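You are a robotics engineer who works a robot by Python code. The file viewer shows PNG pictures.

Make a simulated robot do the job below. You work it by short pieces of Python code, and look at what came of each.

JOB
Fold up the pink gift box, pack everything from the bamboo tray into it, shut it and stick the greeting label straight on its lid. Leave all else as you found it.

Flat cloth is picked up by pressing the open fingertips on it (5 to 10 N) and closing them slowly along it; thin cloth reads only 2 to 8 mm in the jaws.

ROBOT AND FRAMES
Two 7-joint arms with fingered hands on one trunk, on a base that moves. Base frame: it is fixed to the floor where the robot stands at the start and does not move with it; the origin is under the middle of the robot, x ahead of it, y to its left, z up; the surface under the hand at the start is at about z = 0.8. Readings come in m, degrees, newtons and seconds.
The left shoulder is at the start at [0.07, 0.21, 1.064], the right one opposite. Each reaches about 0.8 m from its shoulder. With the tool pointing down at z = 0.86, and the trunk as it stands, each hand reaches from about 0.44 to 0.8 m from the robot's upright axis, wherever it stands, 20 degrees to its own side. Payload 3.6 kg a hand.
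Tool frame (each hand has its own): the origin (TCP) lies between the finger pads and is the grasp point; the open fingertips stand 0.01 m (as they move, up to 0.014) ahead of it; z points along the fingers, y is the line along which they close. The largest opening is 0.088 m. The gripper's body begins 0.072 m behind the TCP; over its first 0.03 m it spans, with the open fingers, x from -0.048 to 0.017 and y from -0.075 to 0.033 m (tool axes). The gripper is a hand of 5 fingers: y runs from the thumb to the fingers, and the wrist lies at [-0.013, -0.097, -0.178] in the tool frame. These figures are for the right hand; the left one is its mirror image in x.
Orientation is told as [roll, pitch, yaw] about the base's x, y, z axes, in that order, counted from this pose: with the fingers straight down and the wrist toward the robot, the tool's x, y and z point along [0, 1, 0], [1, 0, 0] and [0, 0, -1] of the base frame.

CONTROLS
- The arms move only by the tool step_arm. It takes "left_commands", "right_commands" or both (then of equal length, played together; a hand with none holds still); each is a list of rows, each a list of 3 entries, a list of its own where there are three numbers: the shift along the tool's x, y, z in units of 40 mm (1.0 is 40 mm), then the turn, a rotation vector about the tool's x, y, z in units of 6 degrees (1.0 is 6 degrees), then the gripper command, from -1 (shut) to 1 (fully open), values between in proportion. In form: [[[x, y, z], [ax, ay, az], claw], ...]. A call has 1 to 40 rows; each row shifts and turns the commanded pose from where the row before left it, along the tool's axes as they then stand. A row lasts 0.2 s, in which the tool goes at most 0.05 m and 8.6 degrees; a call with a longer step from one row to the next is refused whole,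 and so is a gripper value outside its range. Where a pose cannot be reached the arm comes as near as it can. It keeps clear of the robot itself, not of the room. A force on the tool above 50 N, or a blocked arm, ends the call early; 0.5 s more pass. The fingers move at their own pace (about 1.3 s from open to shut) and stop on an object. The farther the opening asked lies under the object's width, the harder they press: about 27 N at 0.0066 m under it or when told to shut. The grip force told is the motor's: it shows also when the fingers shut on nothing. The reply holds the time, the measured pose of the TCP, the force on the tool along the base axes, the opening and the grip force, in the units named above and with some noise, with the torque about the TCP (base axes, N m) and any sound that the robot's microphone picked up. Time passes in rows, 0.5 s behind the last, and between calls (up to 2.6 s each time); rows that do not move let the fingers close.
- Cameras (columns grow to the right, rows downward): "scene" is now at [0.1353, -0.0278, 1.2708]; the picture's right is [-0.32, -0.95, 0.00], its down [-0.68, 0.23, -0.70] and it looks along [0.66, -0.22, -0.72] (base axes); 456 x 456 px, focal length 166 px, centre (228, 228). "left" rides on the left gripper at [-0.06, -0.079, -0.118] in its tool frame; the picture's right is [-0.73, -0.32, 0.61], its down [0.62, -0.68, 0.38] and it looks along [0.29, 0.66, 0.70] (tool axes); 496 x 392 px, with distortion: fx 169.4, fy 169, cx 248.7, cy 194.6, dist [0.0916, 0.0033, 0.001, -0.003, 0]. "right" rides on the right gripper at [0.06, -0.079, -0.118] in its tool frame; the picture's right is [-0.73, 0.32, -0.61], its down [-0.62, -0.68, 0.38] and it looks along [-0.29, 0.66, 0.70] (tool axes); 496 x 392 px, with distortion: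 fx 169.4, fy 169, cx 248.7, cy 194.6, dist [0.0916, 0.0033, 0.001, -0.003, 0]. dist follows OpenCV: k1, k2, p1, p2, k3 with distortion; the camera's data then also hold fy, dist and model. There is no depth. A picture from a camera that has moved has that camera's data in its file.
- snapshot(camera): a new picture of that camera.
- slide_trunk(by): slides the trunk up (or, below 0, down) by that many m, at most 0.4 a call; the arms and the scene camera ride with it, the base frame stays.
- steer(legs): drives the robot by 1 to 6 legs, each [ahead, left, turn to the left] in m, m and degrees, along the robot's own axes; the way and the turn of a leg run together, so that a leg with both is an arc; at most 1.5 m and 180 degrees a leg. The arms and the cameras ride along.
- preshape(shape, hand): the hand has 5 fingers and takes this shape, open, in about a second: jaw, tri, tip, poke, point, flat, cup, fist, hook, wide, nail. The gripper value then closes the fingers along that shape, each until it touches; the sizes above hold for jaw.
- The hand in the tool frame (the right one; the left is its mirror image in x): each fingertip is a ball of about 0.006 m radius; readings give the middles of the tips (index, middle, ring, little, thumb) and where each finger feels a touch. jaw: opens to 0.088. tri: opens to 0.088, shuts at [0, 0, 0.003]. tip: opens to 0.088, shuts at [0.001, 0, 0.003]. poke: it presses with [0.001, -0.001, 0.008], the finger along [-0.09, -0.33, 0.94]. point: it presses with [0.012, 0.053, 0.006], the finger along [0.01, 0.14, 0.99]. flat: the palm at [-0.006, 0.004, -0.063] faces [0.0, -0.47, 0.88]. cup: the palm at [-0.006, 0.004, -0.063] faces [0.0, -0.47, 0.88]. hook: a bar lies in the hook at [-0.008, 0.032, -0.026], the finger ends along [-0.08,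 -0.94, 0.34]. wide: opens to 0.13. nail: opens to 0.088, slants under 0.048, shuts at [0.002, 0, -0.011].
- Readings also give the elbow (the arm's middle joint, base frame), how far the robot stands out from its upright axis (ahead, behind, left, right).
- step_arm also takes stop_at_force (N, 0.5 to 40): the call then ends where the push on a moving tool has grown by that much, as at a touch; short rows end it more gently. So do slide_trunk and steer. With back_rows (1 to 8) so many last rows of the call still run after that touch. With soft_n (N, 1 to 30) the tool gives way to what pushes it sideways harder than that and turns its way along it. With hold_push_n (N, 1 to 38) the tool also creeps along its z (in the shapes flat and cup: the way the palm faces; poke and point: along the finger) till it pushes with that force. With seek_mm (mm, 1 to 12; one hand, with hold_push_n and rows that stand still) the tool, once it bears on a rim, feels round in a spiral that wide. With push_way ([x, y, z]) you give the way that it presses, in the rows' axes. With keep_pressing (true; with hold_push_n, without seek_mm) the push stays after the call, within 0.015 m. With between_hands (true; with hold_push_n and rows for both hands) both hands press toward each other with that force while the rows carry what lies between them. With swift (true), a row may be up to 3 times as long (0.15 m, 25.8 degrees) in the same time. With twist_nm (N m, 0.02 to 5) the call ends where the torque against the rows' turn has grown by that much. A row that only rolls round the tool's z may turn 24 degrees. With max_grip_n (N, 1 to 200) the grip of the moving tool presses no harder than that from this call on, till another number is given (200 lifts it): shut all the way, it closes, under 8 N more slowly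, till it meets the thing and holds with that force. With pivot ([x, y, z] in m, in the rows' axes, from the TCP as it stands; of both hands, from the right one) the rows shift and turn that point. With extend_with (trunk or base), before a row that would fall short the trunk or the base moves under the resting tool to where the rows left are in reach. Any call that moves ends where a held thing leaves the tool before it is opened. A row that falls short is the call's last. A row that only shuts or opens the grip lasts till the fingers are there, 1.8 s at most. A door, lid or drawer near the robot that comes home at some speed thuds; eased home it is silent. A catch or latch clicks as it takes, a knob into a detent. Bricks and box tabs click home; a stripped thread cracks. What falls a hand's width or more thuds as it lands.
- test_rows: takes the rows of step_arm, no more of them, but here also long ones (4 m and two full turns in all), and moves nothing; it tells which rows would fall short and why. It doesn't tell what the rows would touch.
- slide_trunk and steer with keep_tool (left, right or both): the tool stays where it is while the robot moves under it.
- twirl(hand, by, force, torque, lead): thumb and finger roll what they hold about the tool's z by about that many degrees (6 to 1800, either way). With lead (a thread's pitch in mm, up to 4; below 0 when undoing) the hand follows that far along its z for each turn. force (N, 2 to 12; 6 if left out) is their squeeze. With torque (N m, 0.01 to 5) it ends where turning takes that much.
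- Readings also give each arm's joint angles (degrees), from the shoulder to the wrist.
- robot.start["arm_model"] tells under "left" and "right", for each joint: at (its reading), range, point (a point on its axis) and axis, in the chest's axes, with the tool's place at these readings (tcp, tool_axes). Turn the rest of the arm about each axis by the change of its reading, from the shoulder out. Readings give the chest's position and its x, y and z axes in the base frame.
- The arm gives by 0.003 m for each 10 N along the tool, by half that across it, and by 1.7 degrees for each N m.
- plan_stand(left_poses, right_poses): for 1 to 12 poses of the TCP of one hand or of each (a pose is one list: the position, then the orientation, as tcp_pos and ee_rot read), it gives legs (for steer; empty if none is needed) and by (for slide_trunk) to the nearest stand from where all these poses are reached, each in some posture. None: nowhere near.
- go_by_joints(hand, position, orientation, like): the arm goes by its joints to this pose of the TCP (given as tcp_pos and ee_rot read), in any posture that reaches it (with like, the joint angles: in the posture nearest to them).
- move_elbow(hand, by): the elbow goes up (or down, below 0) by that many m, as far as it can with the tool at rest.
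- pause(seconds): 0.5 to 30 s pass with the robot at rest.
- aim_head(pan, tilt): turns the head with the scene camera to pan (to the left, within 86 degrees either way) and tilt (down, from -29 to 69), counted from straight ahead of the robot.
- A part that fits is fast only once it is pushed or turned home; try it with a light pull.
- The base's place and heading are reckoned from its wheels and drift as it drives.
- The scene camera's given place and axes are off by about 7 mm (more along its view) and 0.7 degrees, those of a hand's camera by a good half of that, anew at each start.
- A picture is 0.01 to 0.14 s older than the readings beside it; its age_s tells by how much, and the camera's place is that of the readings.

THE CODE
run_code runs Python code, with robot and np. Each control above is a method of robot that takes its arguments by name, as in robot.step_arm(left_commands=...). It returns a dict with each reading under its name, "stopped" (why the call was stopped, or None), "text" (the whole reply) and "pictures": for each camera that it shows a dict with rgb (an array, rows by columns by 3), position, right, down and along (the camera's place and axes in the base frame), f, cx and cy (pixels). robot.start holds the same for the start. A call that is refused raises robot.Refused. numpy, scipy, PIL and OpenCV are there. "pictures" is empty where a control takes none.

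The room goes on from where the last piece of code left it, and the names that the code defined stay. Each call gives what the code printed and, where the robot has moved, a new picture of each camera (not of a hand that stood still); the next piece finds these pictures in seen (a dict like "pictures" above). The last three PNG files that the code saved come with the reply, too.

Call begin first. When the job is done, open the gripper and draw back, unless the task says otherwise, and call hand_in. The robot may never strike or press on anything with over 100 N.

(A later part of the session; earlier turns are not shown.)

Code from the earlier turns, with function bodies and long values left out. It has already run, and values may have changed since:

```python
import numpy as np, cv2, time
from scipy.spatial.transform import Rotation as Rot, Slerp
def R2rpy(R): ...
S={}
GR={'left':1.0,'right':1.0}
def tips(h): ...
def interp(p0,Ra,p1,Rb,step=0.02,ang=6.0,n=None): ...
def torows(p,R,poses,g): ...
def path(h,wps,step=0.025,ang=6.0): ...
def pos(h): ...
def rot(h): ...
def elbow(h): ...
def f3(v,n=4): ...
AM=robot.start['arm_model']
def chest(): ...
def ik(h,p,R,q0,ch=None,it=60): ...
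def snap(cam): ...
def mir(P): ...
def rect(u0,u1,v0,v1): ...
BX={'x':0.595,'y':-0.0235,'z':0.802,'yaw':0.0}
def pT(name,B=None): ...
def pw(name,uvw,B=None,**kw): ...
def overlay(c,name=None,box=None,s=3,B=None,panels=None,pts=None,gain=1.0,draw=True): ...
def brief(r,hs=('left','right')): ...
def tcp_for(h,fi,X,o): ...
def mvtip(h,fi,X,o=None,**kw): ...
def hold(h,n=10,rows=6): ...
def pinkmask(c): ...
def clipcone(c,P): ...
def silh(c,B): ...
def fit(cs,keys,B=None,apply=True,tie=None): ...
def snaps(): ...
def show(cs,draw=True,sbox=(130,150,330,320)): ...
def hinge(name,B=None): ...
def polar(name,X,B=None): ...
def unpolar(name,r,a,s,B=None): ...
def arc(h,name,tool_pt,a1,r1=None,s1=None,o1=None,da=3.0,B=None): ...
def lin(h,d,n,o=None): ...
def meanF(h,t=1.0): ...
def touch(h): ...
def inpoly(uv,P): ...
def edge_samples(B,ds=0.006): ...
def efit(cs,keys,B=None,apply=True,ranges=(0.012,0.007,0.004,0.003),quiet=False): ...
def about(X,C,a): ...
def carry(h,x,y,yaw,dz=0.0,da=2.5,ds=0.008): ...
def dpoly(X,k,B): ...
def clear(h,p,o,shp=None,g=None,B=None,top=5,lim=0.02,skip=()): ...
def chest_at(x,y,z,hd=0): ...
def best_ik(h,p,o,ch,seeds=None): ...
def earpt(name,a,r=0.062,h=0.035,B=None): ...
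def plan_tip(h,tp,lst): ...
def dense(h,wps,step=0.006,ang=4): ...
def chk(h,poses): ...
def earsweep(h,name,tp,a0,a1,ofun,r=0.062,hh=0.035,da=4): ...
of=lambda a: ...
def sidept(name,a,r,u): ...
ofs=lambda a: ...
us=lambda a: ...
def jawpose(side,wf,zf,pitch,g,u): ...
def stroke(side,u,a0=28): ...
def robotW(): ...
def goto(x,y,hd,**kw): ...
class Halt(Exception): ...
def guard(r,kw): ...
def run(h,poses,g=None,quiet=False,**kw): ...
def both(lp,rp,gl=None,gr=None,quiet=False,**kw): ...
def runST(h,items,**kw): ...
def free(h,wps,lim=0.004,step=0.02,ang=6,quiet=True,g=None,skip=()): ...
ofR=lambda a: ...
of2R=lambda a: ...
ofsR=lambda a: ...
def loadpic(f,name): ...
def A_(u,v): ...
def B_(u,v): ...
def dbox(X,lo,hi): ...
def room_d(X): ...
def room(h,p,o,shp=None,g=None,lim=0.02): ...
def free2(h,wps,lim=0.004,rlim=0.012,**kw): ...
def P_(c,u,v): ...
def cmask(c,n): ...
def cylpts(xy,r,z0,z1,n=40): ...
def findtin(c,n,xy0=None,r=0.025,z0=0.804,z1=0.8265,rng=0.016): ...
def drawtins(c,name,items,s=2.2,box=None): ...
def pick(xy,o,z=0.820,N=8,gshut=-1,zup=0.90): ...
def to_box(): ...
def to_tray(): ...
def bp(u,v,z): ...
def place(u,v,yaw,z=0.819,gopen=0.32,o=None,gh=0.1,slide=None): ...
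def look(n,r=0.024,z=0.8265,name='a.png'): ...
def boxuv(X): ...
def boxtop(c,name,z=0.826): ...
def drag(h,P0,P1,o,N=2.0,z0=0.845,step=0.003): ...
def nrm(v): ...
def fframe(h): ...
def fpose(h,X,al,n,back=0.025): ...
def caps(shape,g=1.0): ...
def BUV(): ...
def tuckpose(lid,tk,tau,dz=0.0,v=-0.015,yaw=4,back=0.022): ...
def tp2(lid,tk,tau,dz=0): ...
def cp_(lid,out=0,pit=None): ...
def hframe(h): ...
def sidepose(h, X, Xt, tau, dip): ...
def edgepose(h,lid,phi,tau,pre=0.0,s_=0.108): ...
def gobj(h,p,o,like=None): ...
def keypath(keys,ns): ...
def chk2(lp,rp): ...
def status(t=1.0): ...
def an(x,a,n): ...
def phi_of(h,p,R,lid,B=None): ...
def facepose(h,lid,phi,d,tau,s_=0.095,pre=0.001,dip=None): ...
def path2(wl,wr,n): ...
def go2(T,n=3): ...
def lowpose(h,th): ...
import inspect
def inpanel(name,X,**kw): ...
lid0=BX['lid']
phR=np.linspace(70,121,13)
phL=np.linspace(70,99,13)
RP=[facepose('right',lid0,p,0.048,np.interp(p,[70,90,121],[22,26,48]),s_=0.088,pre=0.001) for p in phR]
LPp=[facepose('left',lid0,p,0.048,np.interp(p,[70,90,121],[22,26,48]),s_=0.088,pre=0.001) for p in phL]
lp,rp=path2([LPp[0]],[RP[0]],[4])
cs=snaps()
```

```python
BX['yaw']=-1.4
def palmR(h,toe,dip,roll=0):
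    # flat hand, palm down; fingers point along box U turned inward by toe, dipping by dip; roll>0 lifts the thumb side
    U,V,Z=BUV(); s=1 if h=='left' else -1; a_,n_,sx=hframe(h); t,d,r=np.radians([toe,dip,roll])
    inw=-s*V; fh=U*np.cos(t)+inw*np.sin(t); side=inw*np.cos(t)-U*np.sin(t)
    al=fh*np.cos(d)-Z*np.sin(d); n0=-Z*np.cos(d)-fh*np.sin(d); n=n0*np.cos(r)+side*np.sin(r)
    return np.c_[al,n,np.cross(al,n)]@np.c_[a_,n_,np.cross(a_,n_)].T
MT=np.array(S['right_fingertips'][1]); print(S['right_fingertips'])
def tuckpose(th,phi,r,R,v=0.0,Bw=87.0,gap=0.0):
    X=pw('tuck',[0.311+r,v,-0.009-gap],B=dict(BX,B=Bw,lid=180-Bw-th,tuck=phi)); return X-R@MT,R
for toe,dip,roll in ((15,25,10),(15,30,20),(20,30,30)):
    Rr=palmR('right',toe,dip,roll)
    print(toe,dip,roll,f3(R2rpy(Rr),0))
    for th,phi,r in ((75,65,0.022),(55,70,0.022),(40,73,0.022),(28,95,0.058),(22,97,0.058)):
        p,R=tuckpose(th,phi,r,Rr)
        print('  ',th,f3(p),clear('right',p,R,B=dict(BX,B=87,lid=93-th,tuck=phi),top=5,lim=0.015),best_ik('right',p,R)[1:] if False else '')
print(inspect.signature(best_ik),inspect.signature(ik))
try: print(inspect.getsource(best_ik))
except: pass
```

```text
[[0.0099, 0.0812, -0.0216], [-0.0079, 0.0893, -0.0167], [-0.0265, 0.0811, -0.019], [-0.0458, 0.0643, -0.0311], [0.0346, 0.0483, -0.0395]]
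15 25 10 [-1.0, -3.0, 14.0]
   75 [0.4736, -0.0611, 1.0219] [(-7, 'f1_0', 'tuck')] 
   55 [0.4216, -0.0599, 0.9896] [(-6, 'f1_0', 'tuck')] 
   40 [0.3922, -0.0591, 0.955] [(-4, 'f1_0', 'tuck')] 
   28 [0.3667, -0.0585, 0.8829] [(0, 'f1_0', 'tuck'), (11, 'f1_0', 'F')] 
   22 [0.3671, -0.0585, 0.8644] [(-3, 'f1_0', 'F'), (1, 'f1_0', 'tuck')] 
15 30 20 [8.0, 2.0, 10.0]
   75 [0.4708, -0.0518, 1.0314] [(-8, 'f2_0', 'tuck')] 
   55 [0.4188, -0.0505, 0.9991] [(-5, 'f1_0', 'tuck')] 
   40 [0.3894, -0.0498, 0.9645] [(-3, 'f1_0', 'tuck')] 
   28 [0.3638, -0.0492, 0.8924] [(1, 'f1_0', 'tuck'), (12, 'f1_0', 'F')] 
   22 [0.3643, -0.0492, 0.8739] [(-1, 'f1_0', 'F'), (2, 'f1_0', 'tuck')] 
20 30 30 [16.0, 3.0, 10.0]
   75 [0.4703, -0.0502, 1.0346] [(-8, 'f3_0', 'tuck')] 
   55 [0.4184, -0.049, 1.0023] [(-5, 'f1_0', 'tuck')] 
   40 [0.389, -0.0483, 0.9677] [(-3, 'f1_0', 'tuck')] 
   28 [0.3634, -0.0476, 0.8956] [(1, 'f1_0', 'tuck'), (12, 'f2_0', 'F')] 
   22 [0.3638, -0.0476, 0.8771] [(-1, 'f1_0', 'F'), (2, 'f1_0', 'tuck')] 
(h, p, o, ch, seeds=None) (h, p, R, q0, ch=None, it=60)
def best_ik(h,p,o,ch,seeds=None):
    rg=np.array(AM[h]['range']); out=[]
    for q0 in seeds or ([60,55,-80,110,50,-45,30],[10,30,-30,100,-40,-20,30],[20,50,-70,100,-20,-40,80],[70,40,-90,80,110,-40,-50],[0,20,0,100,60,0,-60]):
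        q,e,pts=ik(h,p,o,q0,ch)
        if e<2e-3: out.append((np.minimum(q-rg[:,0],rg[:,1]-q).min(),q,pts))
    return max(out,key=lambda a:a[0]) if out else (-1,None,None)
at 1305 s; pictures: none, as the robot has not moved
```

```python
U,V,Z=BUV()
Rr=palmR('right',15,32,10)
p0,_=tuckpose(74,65.5,0.022,Rr,gap=0.02)
w1=(pos('right')-V*0.035-U*0.02+Z*0.03,rot('right'))
Rm=Rot.from_rotvec(0.5*Rot.from_matrix(Rr@rot('right').T).as_rotvec()).as_matrix()@rot('right')
w2=(np.array([0.45,-0.17,1.07]),Rm)
free2('right',[w1,w2,(p0+Z*0.02,Rr),(p0,Rr)],lim=0.006)
brief(S)
run('left',[(pos('left')-V*0.002,rot('left')),(pos('left')-V*0.0045,rot('left'))],quiet=True)
status(0.6)
cs=snaps()
BX.update(dL=94)
efit(cs,['x','y','yaw','B','lid','dL','dR','tuck'])
print('theta',180-BX['B']-BX['lid'],[f3(inpanel('tuck',t),4) for t in tips('right')])
show(cs)
```

```text
L p [0.4732, 0.0594, 0.968] r [-79.9, 2.9, -3.3] F [0.0, 1.8, 0.5] gap 0.0003 q [27, 52, -60, 88, -3, 23, 138] el [0.16, 0.38, 1.12]
R p [0.4702, -0.0595, 1.0505] r [-1.5, 4.0, 14.1] F [-0.1, 0.1, -0.1] gap 0.0805 q [85, 22, -96, 104, 51, -72, 72] el [0.31, -0.37, 1.27]
   >> ['left_touch: [-, [0.0085, 0.0886, -0.0113], -, -, -]']
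left F(u,v,z) [-0.2, 1.14, 0.15] ['left_touch: [[-0.0103, 0.0812, -0.0158], [0.0083, 0.0903, -0.0131], -, -, -]'] []
right F(u,v,z) [-0.04, 0.06, -0.11] [] []
efit x=0.5372 y=-0.0474 yaw=-0.6(0.1) B=84.7(0.4) lid=22.8(0.6) dL=92.8(0.5) dR=88.9(0.7) tuck=63.3(0.5) n 1041 med 0.55
theta 72.48221332833612 [[0.3449, 0.0187, -0.0325], [0.3322, 0.0034, -0.0295], [0.3357, -0.0166, -0.0323], [0.3483, -0.039, -0.0442], [0.3846, 0.035, -0.046]]
at 1313 s; pictures: scene, right, left, s.png, l.png, r.png
```

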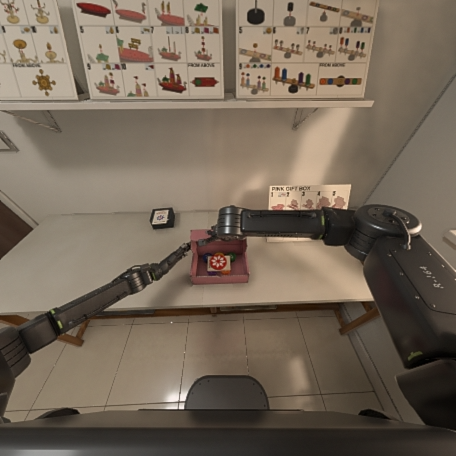

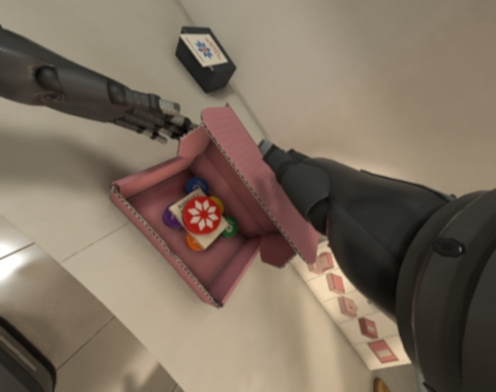

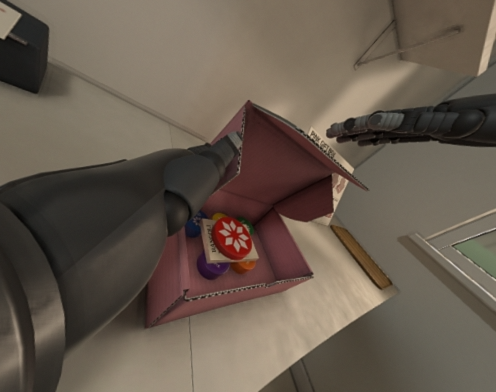

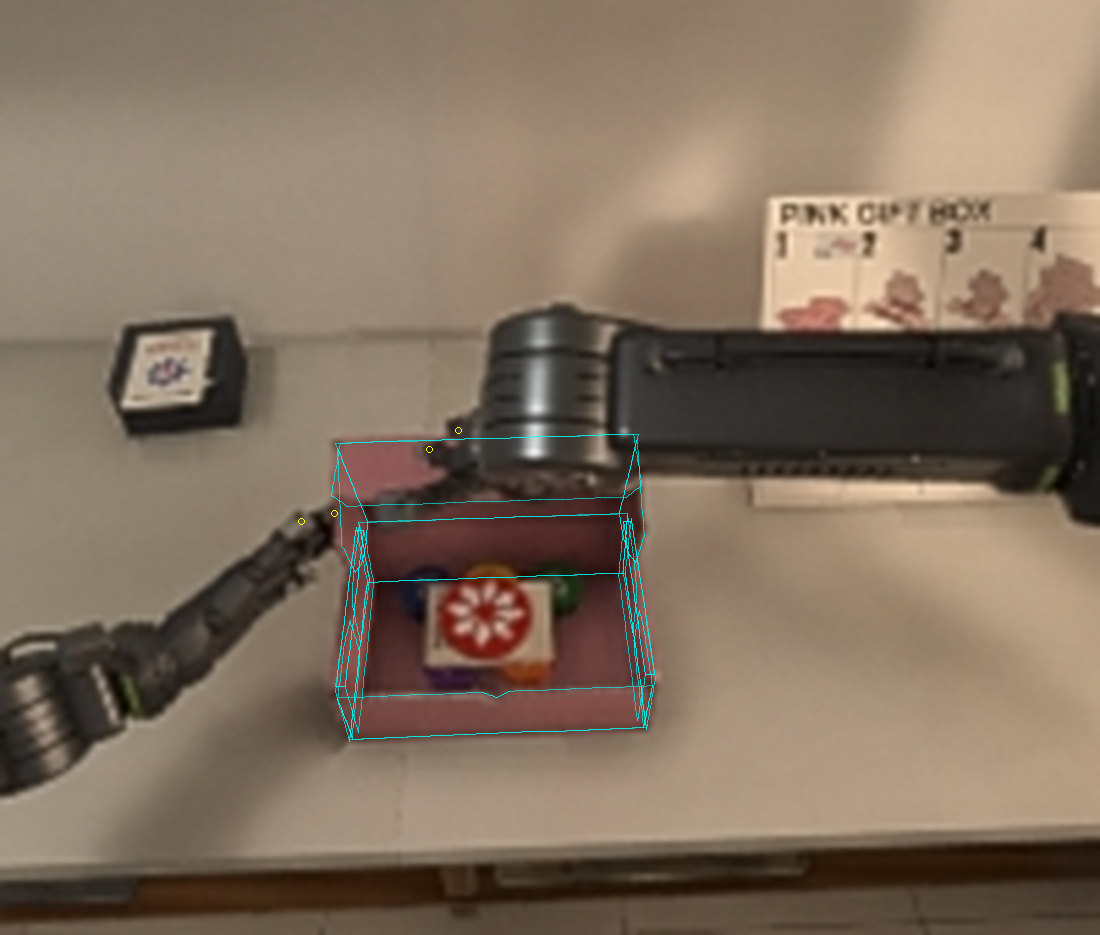

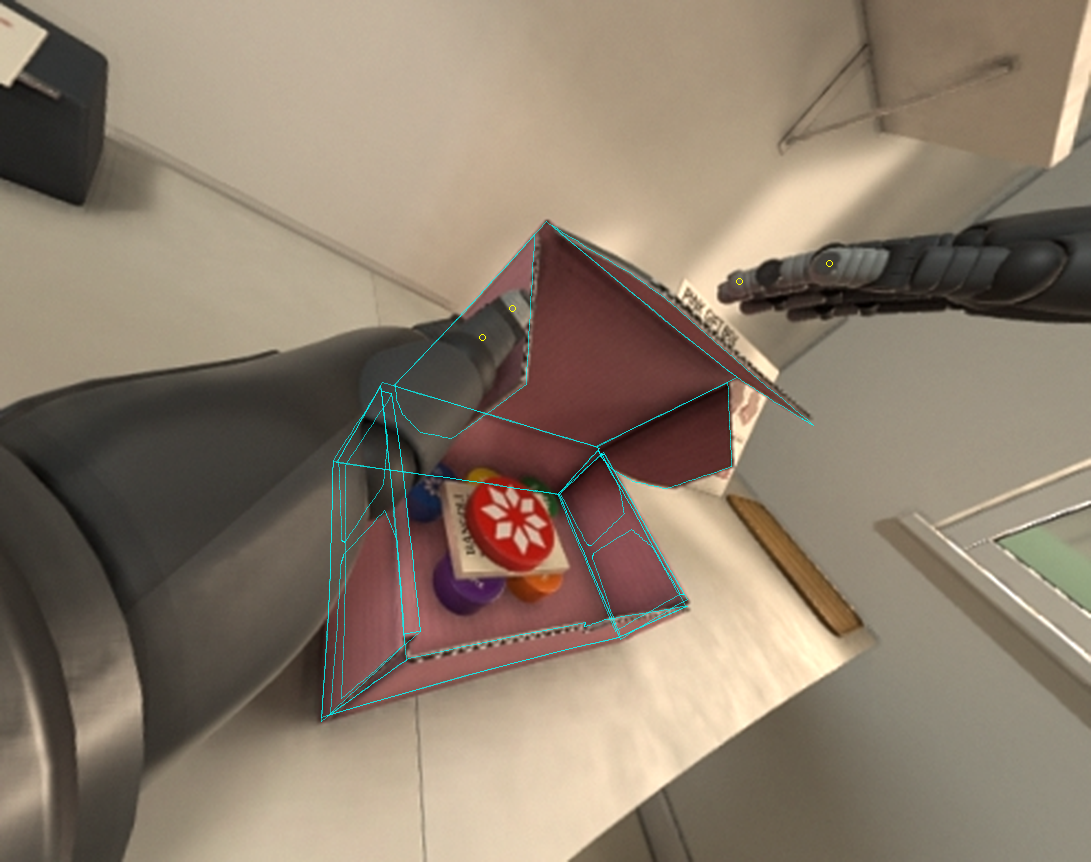

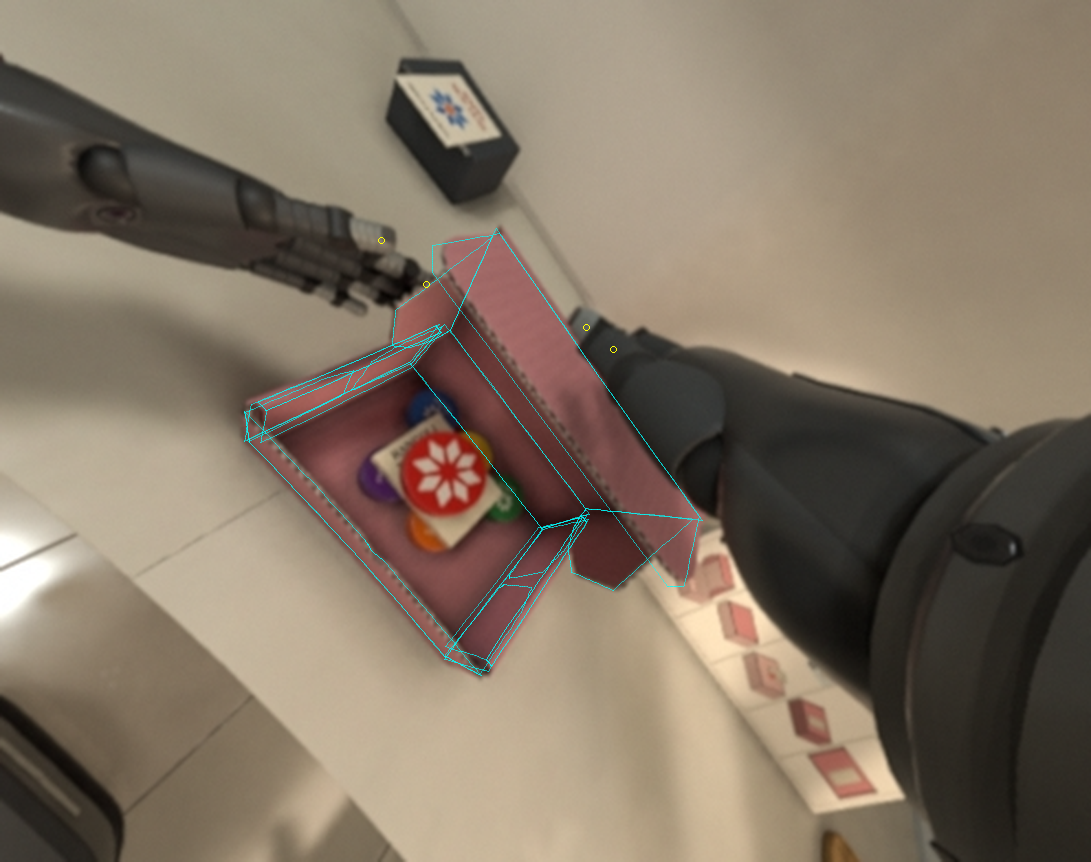

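```python
U,V,Z=BUV()
th0=180-BX['B']-BX['lid']
def hinge(Bw=None): return pw('lid',[0.157,0,0],B=dict(BX,B=BX['B'] if Bw is None else Bw))
H0=hinge(); print(H0)
for toe,dip,roll in ((15,32,10),(30,32,10),(35,28,10),(40,28,10)):
    Rr=palmR('right',toe,dip,roll)
    ps=[tuckpose(th,phi,r,Rr) for th,phi,r in ((73,65,0.022),(64,68,0.022),(55,70,0.022),(47,72,0.022),(40,73,0.022),(34,85,0.04),(28,95,0.058),(22,97,0.058))]
    t=robot.test_rows(right_commands=torows(pos('right'),rot('right'),ps,GR['right']))['text']
    print(toe,dip,roll,t[:260].replace('\n',' | '))
    print([round(best_ik('right',*p,chest())[0]) for p in ps])
```

```text
[ 0.62244135 -0.0483188   0.88166538]
15 32 10 every row is in reach | right fingertips at the last pose, as now bent (base frame): [[0.417, -0.145, 0.891], [0.425, -0.163, 0.886], [0.418, -0.182, 0.89], [0.401, -0.201, 0.902], [0.385, -0.121, 0.911]]
[10, 7, 4, 3, 2, 2, 4, 6]
30 32 10 every row is in reach | right fingertips at the last pose, as now bent (base frame): [[0.413, -0.148, 0.89], [0.425, -0.163, 0.886], [0.423, -0.183, 0.89], [0.411, -0.206, 0.902], [0.376, -0.133, 0.911]]
[24, 22, 19, 18, 17, 16, 19, 20]
35 28 10 every row is in reach | right fingertips at the last pose, as now bent (base frame): [[0.411, -0.149, 0.89], [0.425, -0.163, 0.886], [0.425, -0.184, 0.89], [0.414, -0.207, 0.901], [0.372, -0.138, 0.909]]
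[30, 27, 25, 24, 23, 23, 25, 27]
40 28 10 every row is in reach | right fingertips at the last pose, as now bent (base frame): [[0.41, -0.151, 0.89], [0.425, -0.164, 0.886], [0.427, -0.184, 0.89], [0.418, -0.208, 0.901], [0.37, -0.143, 0.909]]
[35, 32, 30, 29, 28, 28, 30, 32]
at 1313 s; pictures: scene
```

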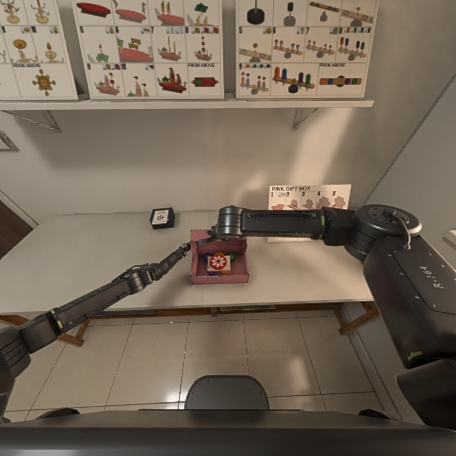

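```python
Rr=palmR('right',22,32,8)
Bw0=86.0
run('right',interp(pos('right'),rot('right'),*tuckpose(73,64.5,0.022,Rr,Bw=Bw0,gap=0.004),n=4),quiet=True)
ths=np.linspace(73,55,10)
XL0=tips('left')[1]; pL0=pos('left'); RL0=rot('left')
def leftfollow(th,lag=0.0):
    X=H0+Rot.from_rotvec(-V*np.radians((73-th)*(1-lag))).as_matrix()@(XL0-H0); return pL0+(X-XL0),RL0
print(f3(leftfollow(55)[0]-pL0))
rp=[tuckpose(th,64.5+np.interp(th,[45,73],[7,0]),0.022,Rr,Bw=Bw0+np.interp(th,[50,73],[1.5,0])) for th in ths]
lp=[leftfollow(th,0.15) for th in ths]
both(lp,rp,quiet=True,stop_at_force=5)
print(S.get('stopped'))
status(0.6)
cs=snaps()
BX.update(B=87,lid=37,tuck=68,dR=90,dL=93)
efit(cs[1:],['x','y','yaw','B','lid','dL','dR','tuck'])
print('theta',180-BX['B']-BX['lid'],[f3(inpanel('tuck',t),4) for t in tips('right')])
show(cs)
```

```text
[-0.0199, 0.0002, -0.0223]
None
left F(u,v,z) [0.6, 1.42, -0.6] ['left_touch: [-, [0.0074, 0.0896, -0.0126], -, -, -]'] []
right F(u,v,z) [-0.16, -0.07, 0.95] ['right_touch: [-, [-0.0085, 0.0903, -0.0119], -, -, -]'] []
efit x=0.5360 y=-0.0491 yaw=-1.0(0.1) B=84.7(0.4) lid=38.7(0.4) dL=88.4(0.8) dR=90.8(0.8) tuck=66.7(0.4) n 607 med 0.51
theta 56.60633488498536 [[0.3532, 0.0152, -0.0143], [0.3404, 0.0006, -0.0075], [0.3387, -0.0181, -0.0109], [0.343, -0.0417, -0.026], [0.3888, 0.0255, -0.0397]]
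at 1321 s; pictures: scene, right, left, s.png, l.png, r.png
```

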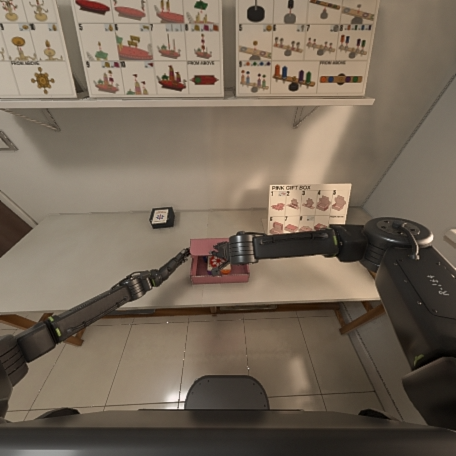

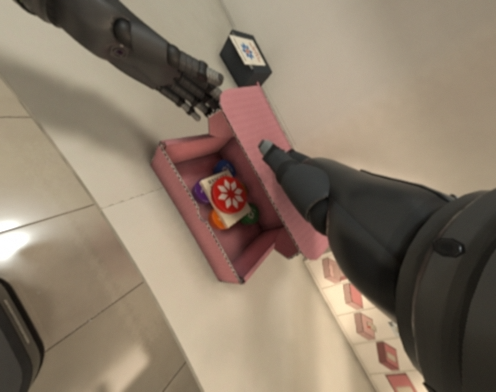

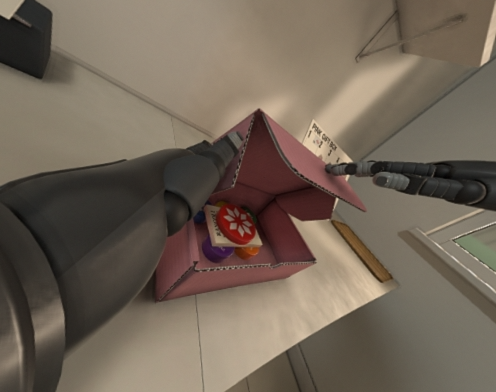

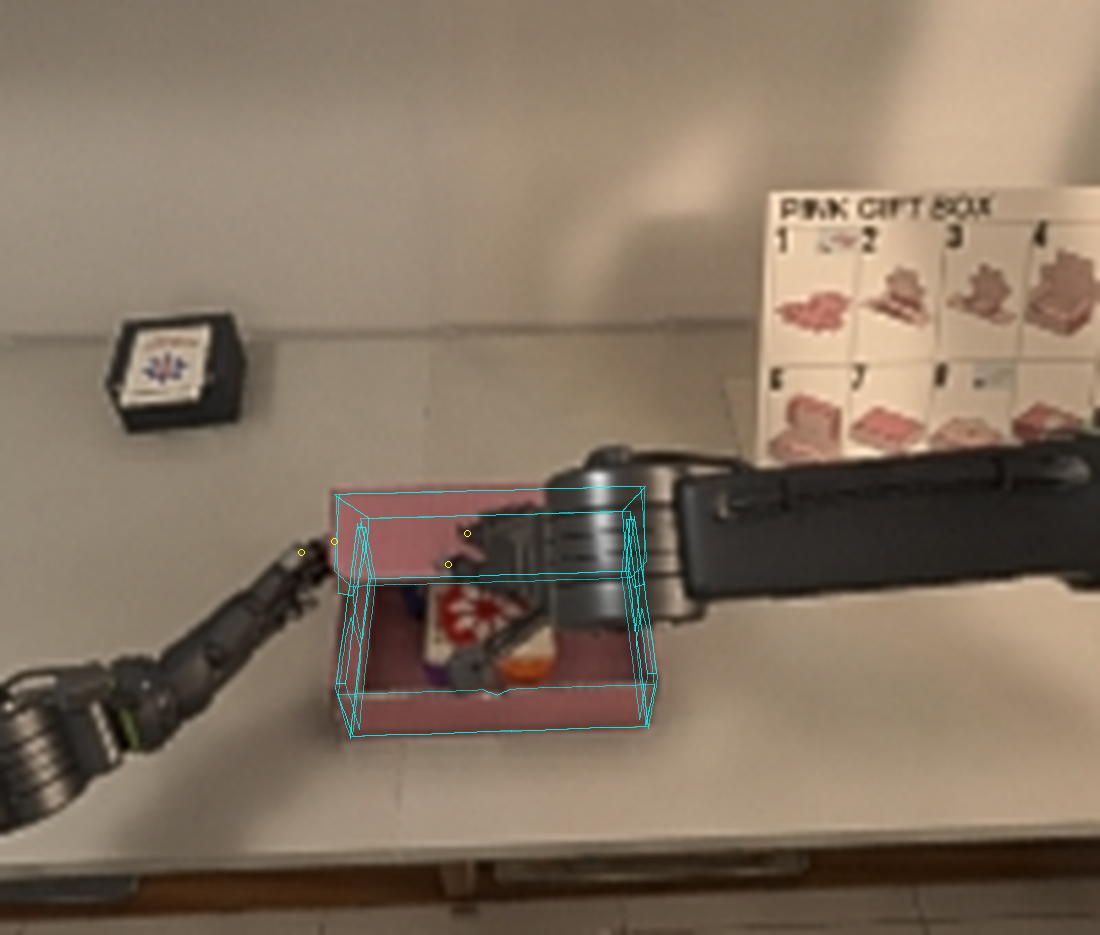

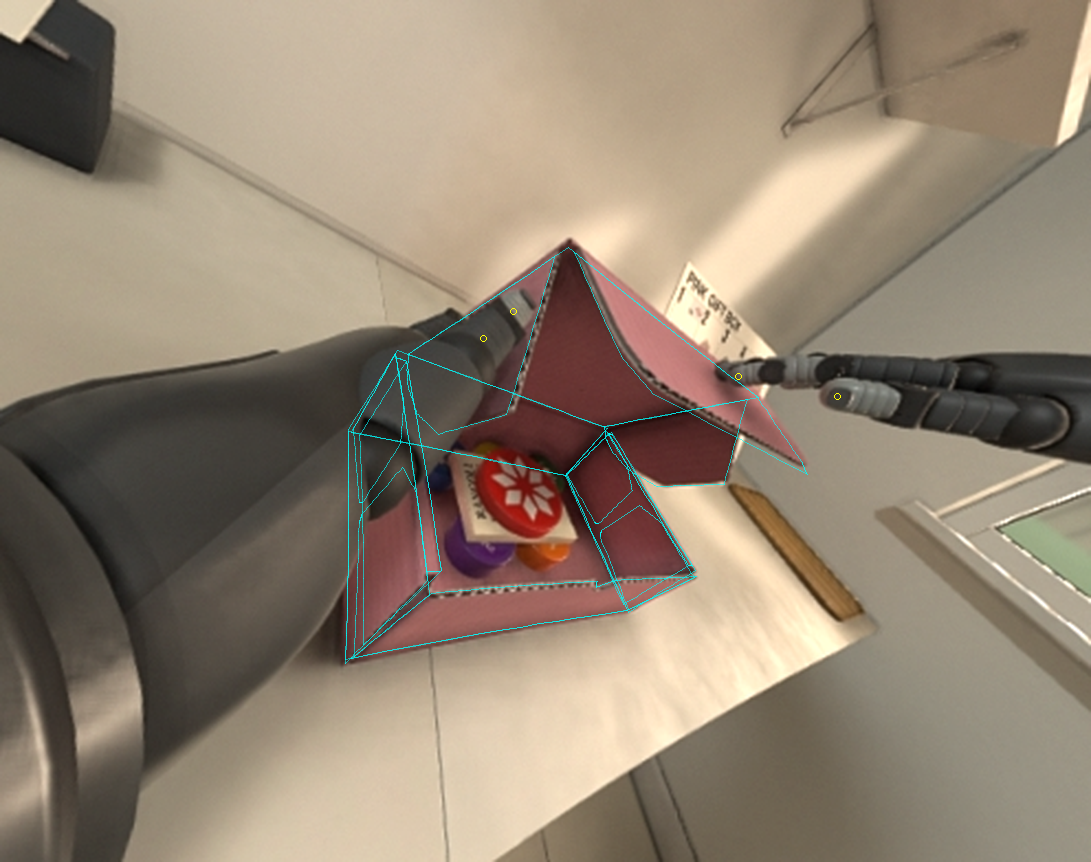

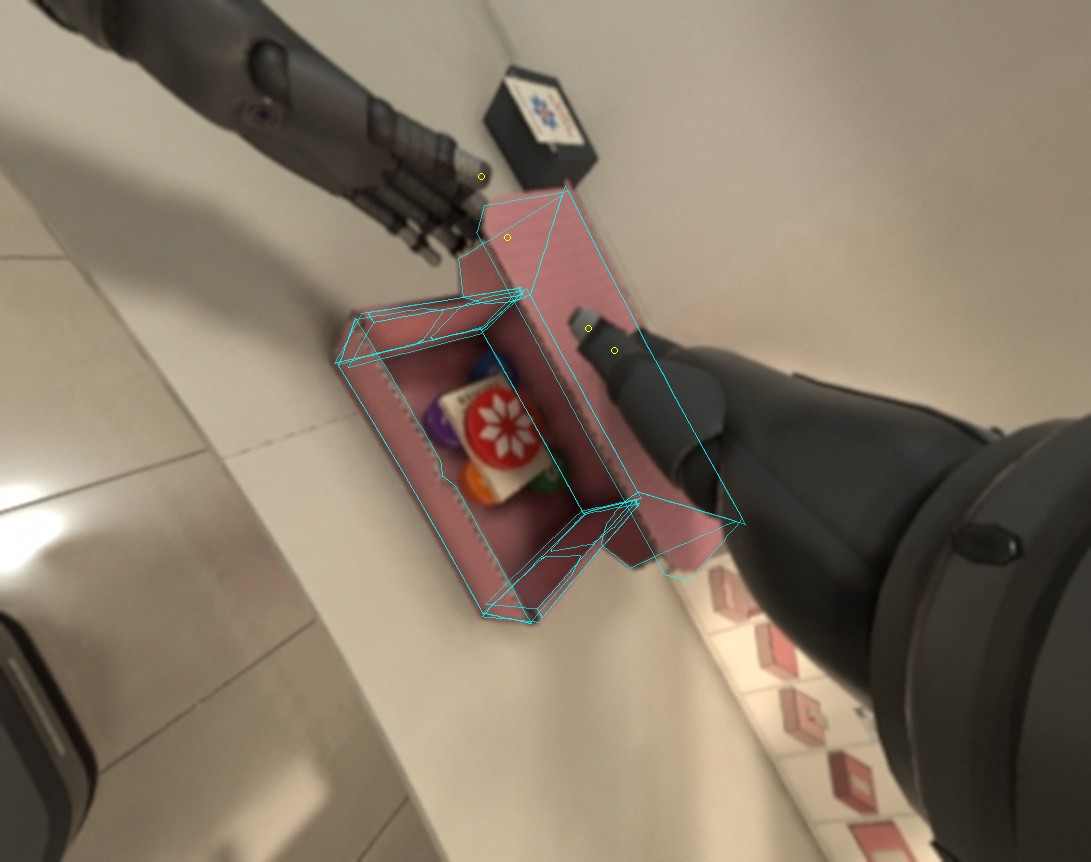

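```python
ths=np.linspace(53,41,7)
rp=[tuckpose(th,64.5+np.interp(th,[45,73],[7,0]),0.022,Rr,Bw=Bw0+np.interp(th,[50,73],[1.5,0])) for th in ths]
lp=[(leftfollow(th,0.15)[0]+V*0.0002*i,RL0) for i,th in enumerate(ths)]
print(clear('left',*lp[-1],B=dict(BX,lid=53),top=4,lim=0.01))
both(lp,rp,quiet=True,stop_at_force=4)
print(S.get('stopped'))
status(0.6)
run('left',[(pos('left')+V*0.01*k,RL0) for k in (1,2,3)],quiet=True)
status(0.6)
cs=snaps()
BX.update(B=86,lid=51,tuck=69,dR=90,dL=90)
efit(cs[1:],['x','y','yaw','B','lid','dL','dR','tuck'])
print('theta',180-BX['B']-BX['lid'],[f3(inpanel('tuck',t),4) for t in tips('right')])
show(cs,draw=False)
```

```text
[(-8, 'f1_0', 'dL'), (2, 'f3_0', 'sL'), (3, 'f3_0', 'pL'), (5, 'f3_0', 'eFL')]
None
left F(u,v,z) [-0.23, 1.15, -0.01] ['left_touch: [-, [0.0084, 0.0886, -0.0123], -, -, -]'] []
right F(u,v,z) [-0.77, 0.26, 1.47] ['right_touch: [-, [-0.0106, 0.0919, -0.0125], -, -, -]'] []
left F(u,v,z) [0.02, -0.06, -0.17] [] []
right F(u,v,z) [-0.77, 0.08, 1.92] ['right_touch: [-, [-0.0099, 0.0913, -0.0118], -, -, -]'] []
efit x=0.5359 y=-0.0492 yaw=-1.0(0.1) B=84.3(0.3) lid=51.5(0.4) dL=98.3(1.7) dR=86.6(3.5) tuck=72.5(0.5) n 607 med 0.43
theta 44.22310087148886 [[0.3544, 0.0108, -0.0191], [0.3444, -0.004, -0.0072], [0.3421, -0.0227, -0.0114], [0.3416, -0.0463, -0.0271], [0.38, 0.0214, -0.0544]]
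at 1330 s; pictures: scene, right, left, s.png, l.png, r.png
```

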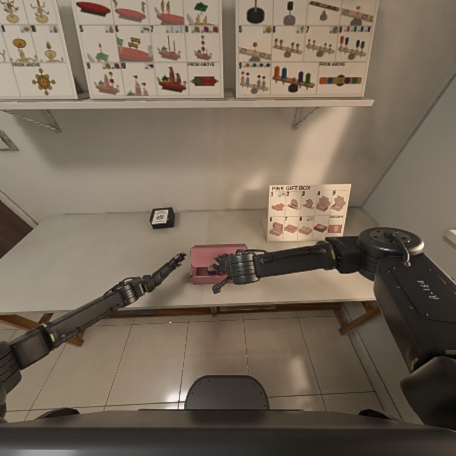

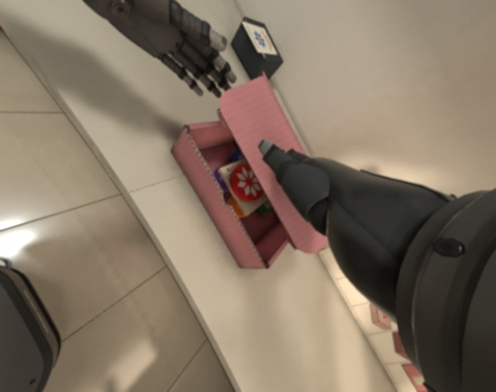

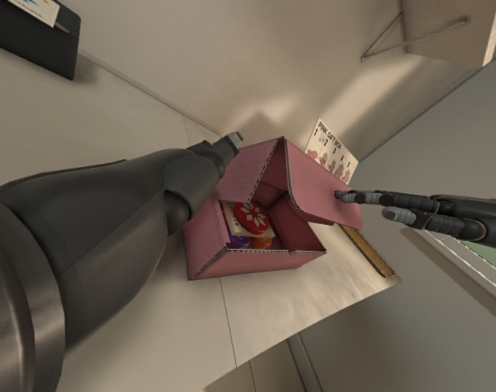

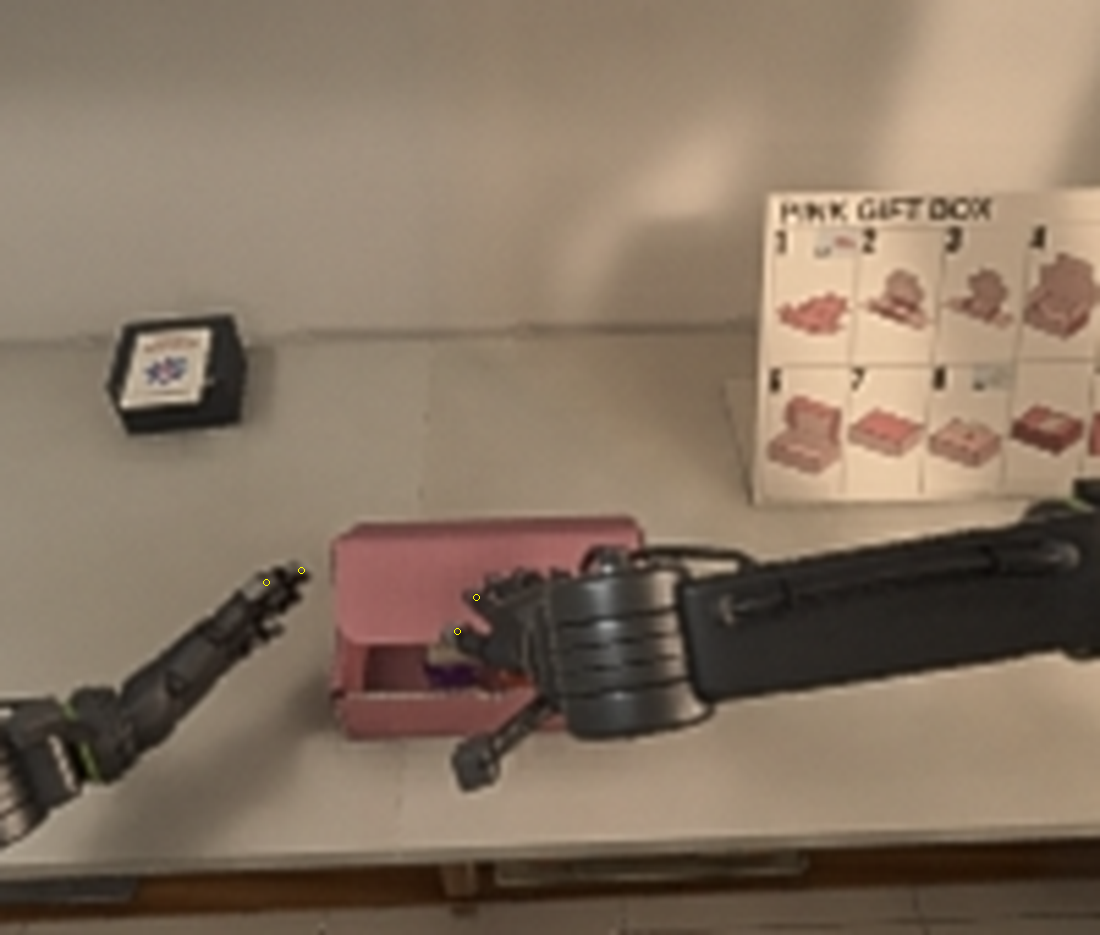

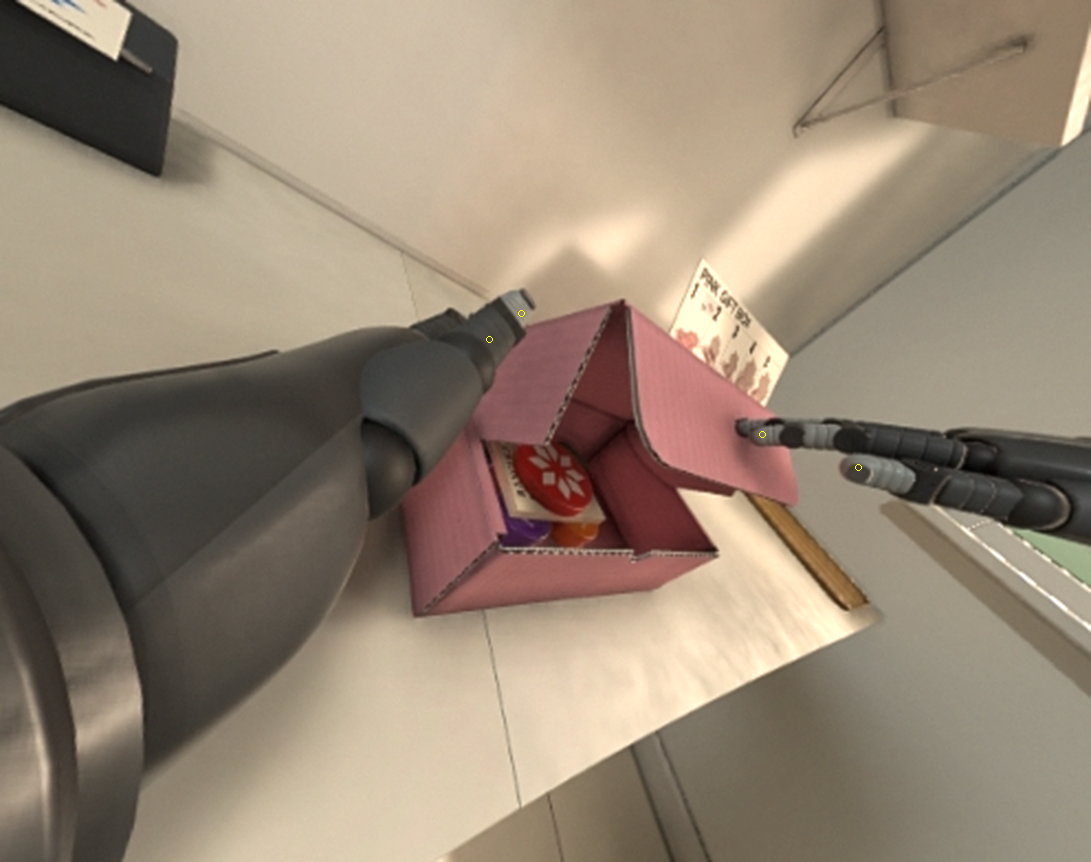

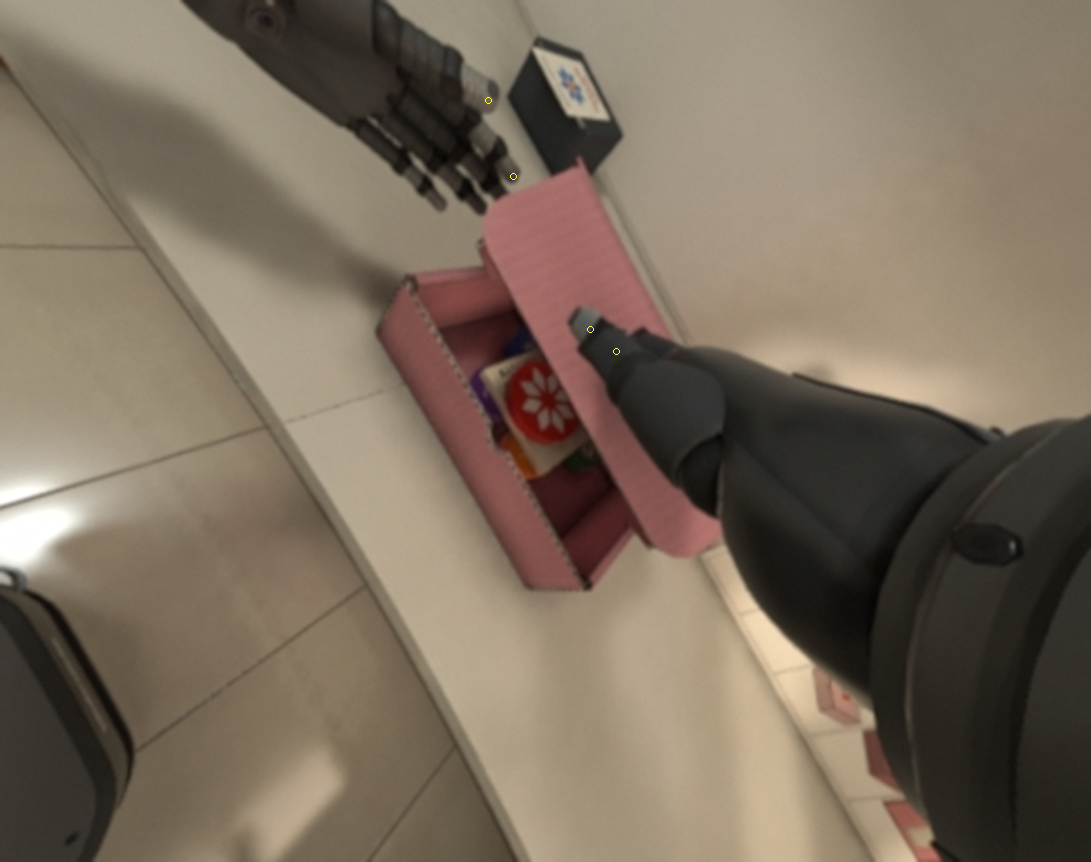

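```python
BX.update(dL=90,dR=90,yaw=-1.2)
MTL=np.array(S['left_fingertips'][1]); print(S['left_fingertips'])
def lidR(h,th,az,dip,roll=0):
    U,V,Z=BUV(); s=1 if h=='left' else -1; a_,n_,sx=hframe(h); t,a,d,r=np.radians([th,az,dip,roll])
    ds=U*np.cos(t)-Z*np.sin(t); nn=U*np.sin(t)+Z*np.cos(t); inw=-s*V
    fh=ds*np.cos(a)+inw*np.sin(a); side=inw*np.cos(a)-ds*np.sin(a)
    al=fh*np.cos(d)-nn*np.sin(d); n0=-nn*np.cos(d)-fh*np.sin(d); n=n0*np.cos(r)+side*np.sin(r)
    return np.c_[al,n,np.cross(al,n)]@np.c_[a_,n_,np.cross(a_,n_)].T
def lidpose(th,s_,R,v=0.0,Bw=85.0,gap=0.0,MT_=None):
    X=pw('lid',[0.157+s_,v,-0.009-gap],B=dict(BX,B=Bw,lid=180-Bw-th)); return X-R@(MTL if MT_ is None else MT_),R
for az,dip,roll in ((20,22,5),(35,22,5),(45,22,5),(55,22,5)):
    Rl=lidR('left',44,az,dip,roll)
    out=[]
    for th in (44,30,18):
        p,R=lidpose(th,0.06,Rl,v=0.015)
        b=best_ik('left',p,R,chest(),seeds=[S['left_joint angles'],[60,55,-80,110,50,-45,30],[70,40,-90,80,110,-40,-50]])
        out.append((f3(p),round(b[0]),None if b[1] is None else f3(b[1],0),clear('left',p,R,B=dict(BX,B=85,lid=95-th),top=3,lim=0.015)))
    print(az,dip,f3(R2rpy(Rl),0)); [print('    ',o) for o in out]
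print(S['left_joint angles'],AM['left']['range'],chest())
```

```text
[[-0.0097, 0.081, -0.0207], [0.009, 0.0887, -0.0163], [0.0269, 0.0819, -0.0199], [0.0456, 0.0626, -0.0309], [-0.0343, 0.0472, -0.0386]]
20 22 [-13.0, 34.0, -29.0]
     ([0.5073, -0.0066, 0.9684], 17, [85.0, 19.0, -108.0, 64.0, 104.0, -64.0, 23.0], [(-7, 'f1_0', 'lid')])
     ([0.4968, -0.0064, 0.958], 19, [84.0, 20.0, -108.0, 67.0, 103.0, -62.0, 25.0], [(-6, 'f1_0', 'lid')])
     ([0.49, -0.0062, 0.9474], 20, [83.0, 21.0, -109.0, 68.0, 101.0, -61.0, 26.0], [(-5, 'f1_0', 'lid')])
35 22 [-23.0, 28.0, -45.0]
     ([0.5148, 0.0137, 0.9616], 17, [80.0, 23.0, -103.0, 58.0, 112.0, -64.0, -1.0], [(-7, 'f1_0', 'lid')])
     ([0.5043, 0.0139, 0.9512], 19, [79.0, 24.0, -103.0, 62.0, 111.0, -62.0, 0.0], [(-6, 'f1_0', 'lid')])
     ([0.4974, 0.0141, 0.9405], 21, [79.0, 25.0, -104.0, 63.0, 111.0, -60.0, 1.0], [(-5, 'f1_0', 'lid')])
45 22 [-28.0, 23.0, -55.0]
     ([0.5218, 0.0254, 0.9551], 14, [76.0, 22.0, -98.0, 49.0, 118.0, -67.0, -19.0], [(-7, 'f1_0', 'lid')])
     ([0.5112, 0.0257, 0.9447], 16, [76.0, 23.0, -99.0, 53.0, 118.0, -65.0, -17.0], [(-6, 'f1_0', 'lid')])
     ([0.5044, 0.0258, 0.934], 18, [75.0, 24.0, -99.0, 55.0, 117.0, -63.0, -17.0], [(-5, 'f1_0', 'lid')])
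55 22 [-32.0, 17.0, -63.0]
     ([0.5301, 0.0354, 0.9473], 7, [74.0, 16.0, -99.0, 33.0, -51.0, 74.0, 141.0], [(-7, 'f1_0', 'lid')])
     ([0.5196, 0.0356, 0.9369], 10, [74.0, 19.0, -99.0, 39.0, -52.0, 71.0, 143.0], [(-6, 'f1_0', 'lid')])
     ([0.5127, 0.0357, 0.9262], 12, [73.0, 20.0, -100.0, 41.0, -52.0, 69.0, 143.0], [(-6, 'f2_0', 'lid')])
[19.9, 52.6, -56.2, 85.0, -1.1, 29.1, 132.1] [[-66.0, 170.0], [-23.0, 147.0], [-147.0, 147.0], [2.0, 144.0], [-164.0, 164.0], [-81.0, 81.0], [-172.0, 172.0]] (array([-0.03766948, -0.04912342,  1.297     ]), array([[ 9.98496616e-01,  5.51492234e-02,  2.19574750e-03],
       [-5.51492234e-02,  9.98496616e-01,  6.91876386e-04],
       [-2.10000000e-03, -8.00000000e-04,  1.00000000e+00]]))
at 1330 s; pictures: none, as the robot has not moved
```

```python
def Rmid(Ra,Rb,f): return Rot.from_rotvec(f*Rot.from_matrix(Rb@Ra.T).as_rotvec()).as_matrix()@Ra
for az,dip in ((30,22),(40,22),(45,20)):
    Rl=lidR('left',44,az,dip,5)
    pe,_=lidpose(44,0.06,Rl,v=0.015,gap=0.025)
    wps=[(pos('left')+V*0.02+Z*0.08,rot('left')),(np.array([0.50,0.11,1.03]),Rmid(rot('left'),Rl,0.6)),(pe+Z*0.03+V*0.02,Rl),(pe,Rl),lidpose(30,0.06,Rl,v=0.015),lidpose(15,0.06,Rl,v=0.015)]
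    t=robot.test_rows(left_commands=torows(pos('left'),rot('left'),path('left',wps,0.04,10)[:40],GR['left']))['text']
    print(az,t[:500])
```

```text
30 every row is in reach
left fingertips at the last pose, as now bent (base frame): [[0.524, -0.186, 0.919], [0.538, -0.178, 0.905], [0.549, -0.161, 0.907], [0.558, -0.137, 0.919], [0.501, -0.182, 0.958]]
40 every row is in reach
left fingertips at the last pose, as now bent (base frame): [[0.524, -0.183, 0.92], [0.538, -0.178, 0.905], [0.551, -0.163, 0.904], [0.564, -0.139, 0.914], [0.503, -0.171, 0.959]]
45 every row is in reach
left fingertips at the last pose, as now bent (base frame): [[0.524, -0.181, 0.92], [0.538, -0.178, 0.905], [0.552, -0.164, 0.903], [0.566, -0.14, 0.911], [0.504, -0.165, 0.958]]
at 1330 s; pictures: scene
```

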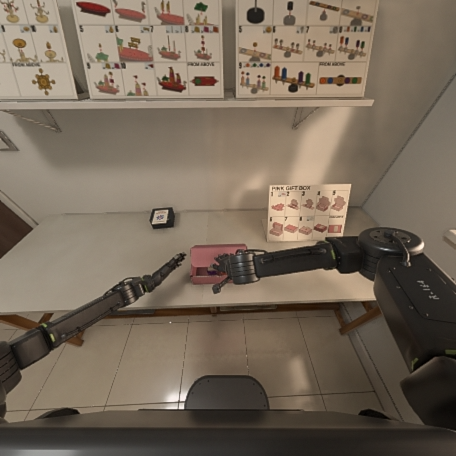

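```python
Rl=lidR('left',44,30,22,5)
pe,_=lidpose(44,0.06,Rl,v=0.015,gap=0.02)
wps=[(pos('left')+V*0.02+Z*0.08,rot('left')),(np.array([0.50,0.11,1.04]),Rmid(rot('left'),Rl,0.6)),(pe+Z*0.035+V*0.02,Rl),(pe,Rl)]
free2('left',wps,lim=0.006)
brief(S)
status(0.6)
cs=snaps()
efit(cs[1:],['x','y','yaw','B','lid','tuck'])
print('theta',180-BX['B']-BX['lid'],[f3(inpanel('tuck',t),4) for t in tips('right')],[f3(inpanel('lid',t),4) for t in tips('left')])
show(cs)
```

```text
L p [0.526, 0.0098, 0.978] r [-20.5, 30.4, -40.1] F [0.0, 0.2, 0.7] gap 0.0807 q [97, 13, -138, 58, -34, 52, 173] el [0.35, 0.19, 1.31]
R p [0.3925, -0.0786, 0.9693] r [-2.6, 4.0, 22.7] F [-1.8, -0.3, 0.9] gap 0.0805 q [77, 28, -104, 118, 36, -70, 76] el [0.28, -0.4, 1.23]
   >> ['right_touch: [-, [-0.0095, 0.0916, -0.0112], -, -, -]']
left F(u,v,z) [-0.08, -0.17, -0.12] [] []
right F(u,v,z) [-0.67, -0.28, 1.53] ['right_touch: [-, [-0.0098, 0.0925, -0.0148], -, -, -]'] []
efit x=0.5365 y=-0.0493 yaw=-0.8(0.1) B=84.6(0.4) lid=49.9(0.5) tuck=72.0(0.5) n 363 med 0.45
theta 45.51258256749786 [[0.3584, 0.0115, -0.0166], [0.3456, -0.0027, -0.0063], [0.3459, -0.022, -0.0093], [0.346, -0.0456, -0.025], [0.3851, 0.0222, -0.0509]] [[0.235, 0.0061, -0.0275], [0.2179, 0.0177, -0.0263], [0.2145, 0.0363, -0.031], [0.2223, 0.0621, -0.0416], [0.2791, 0.0034, -0.0383]]
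at 1338 s; pictures: scene, left, s.png, l.png, r.png
```

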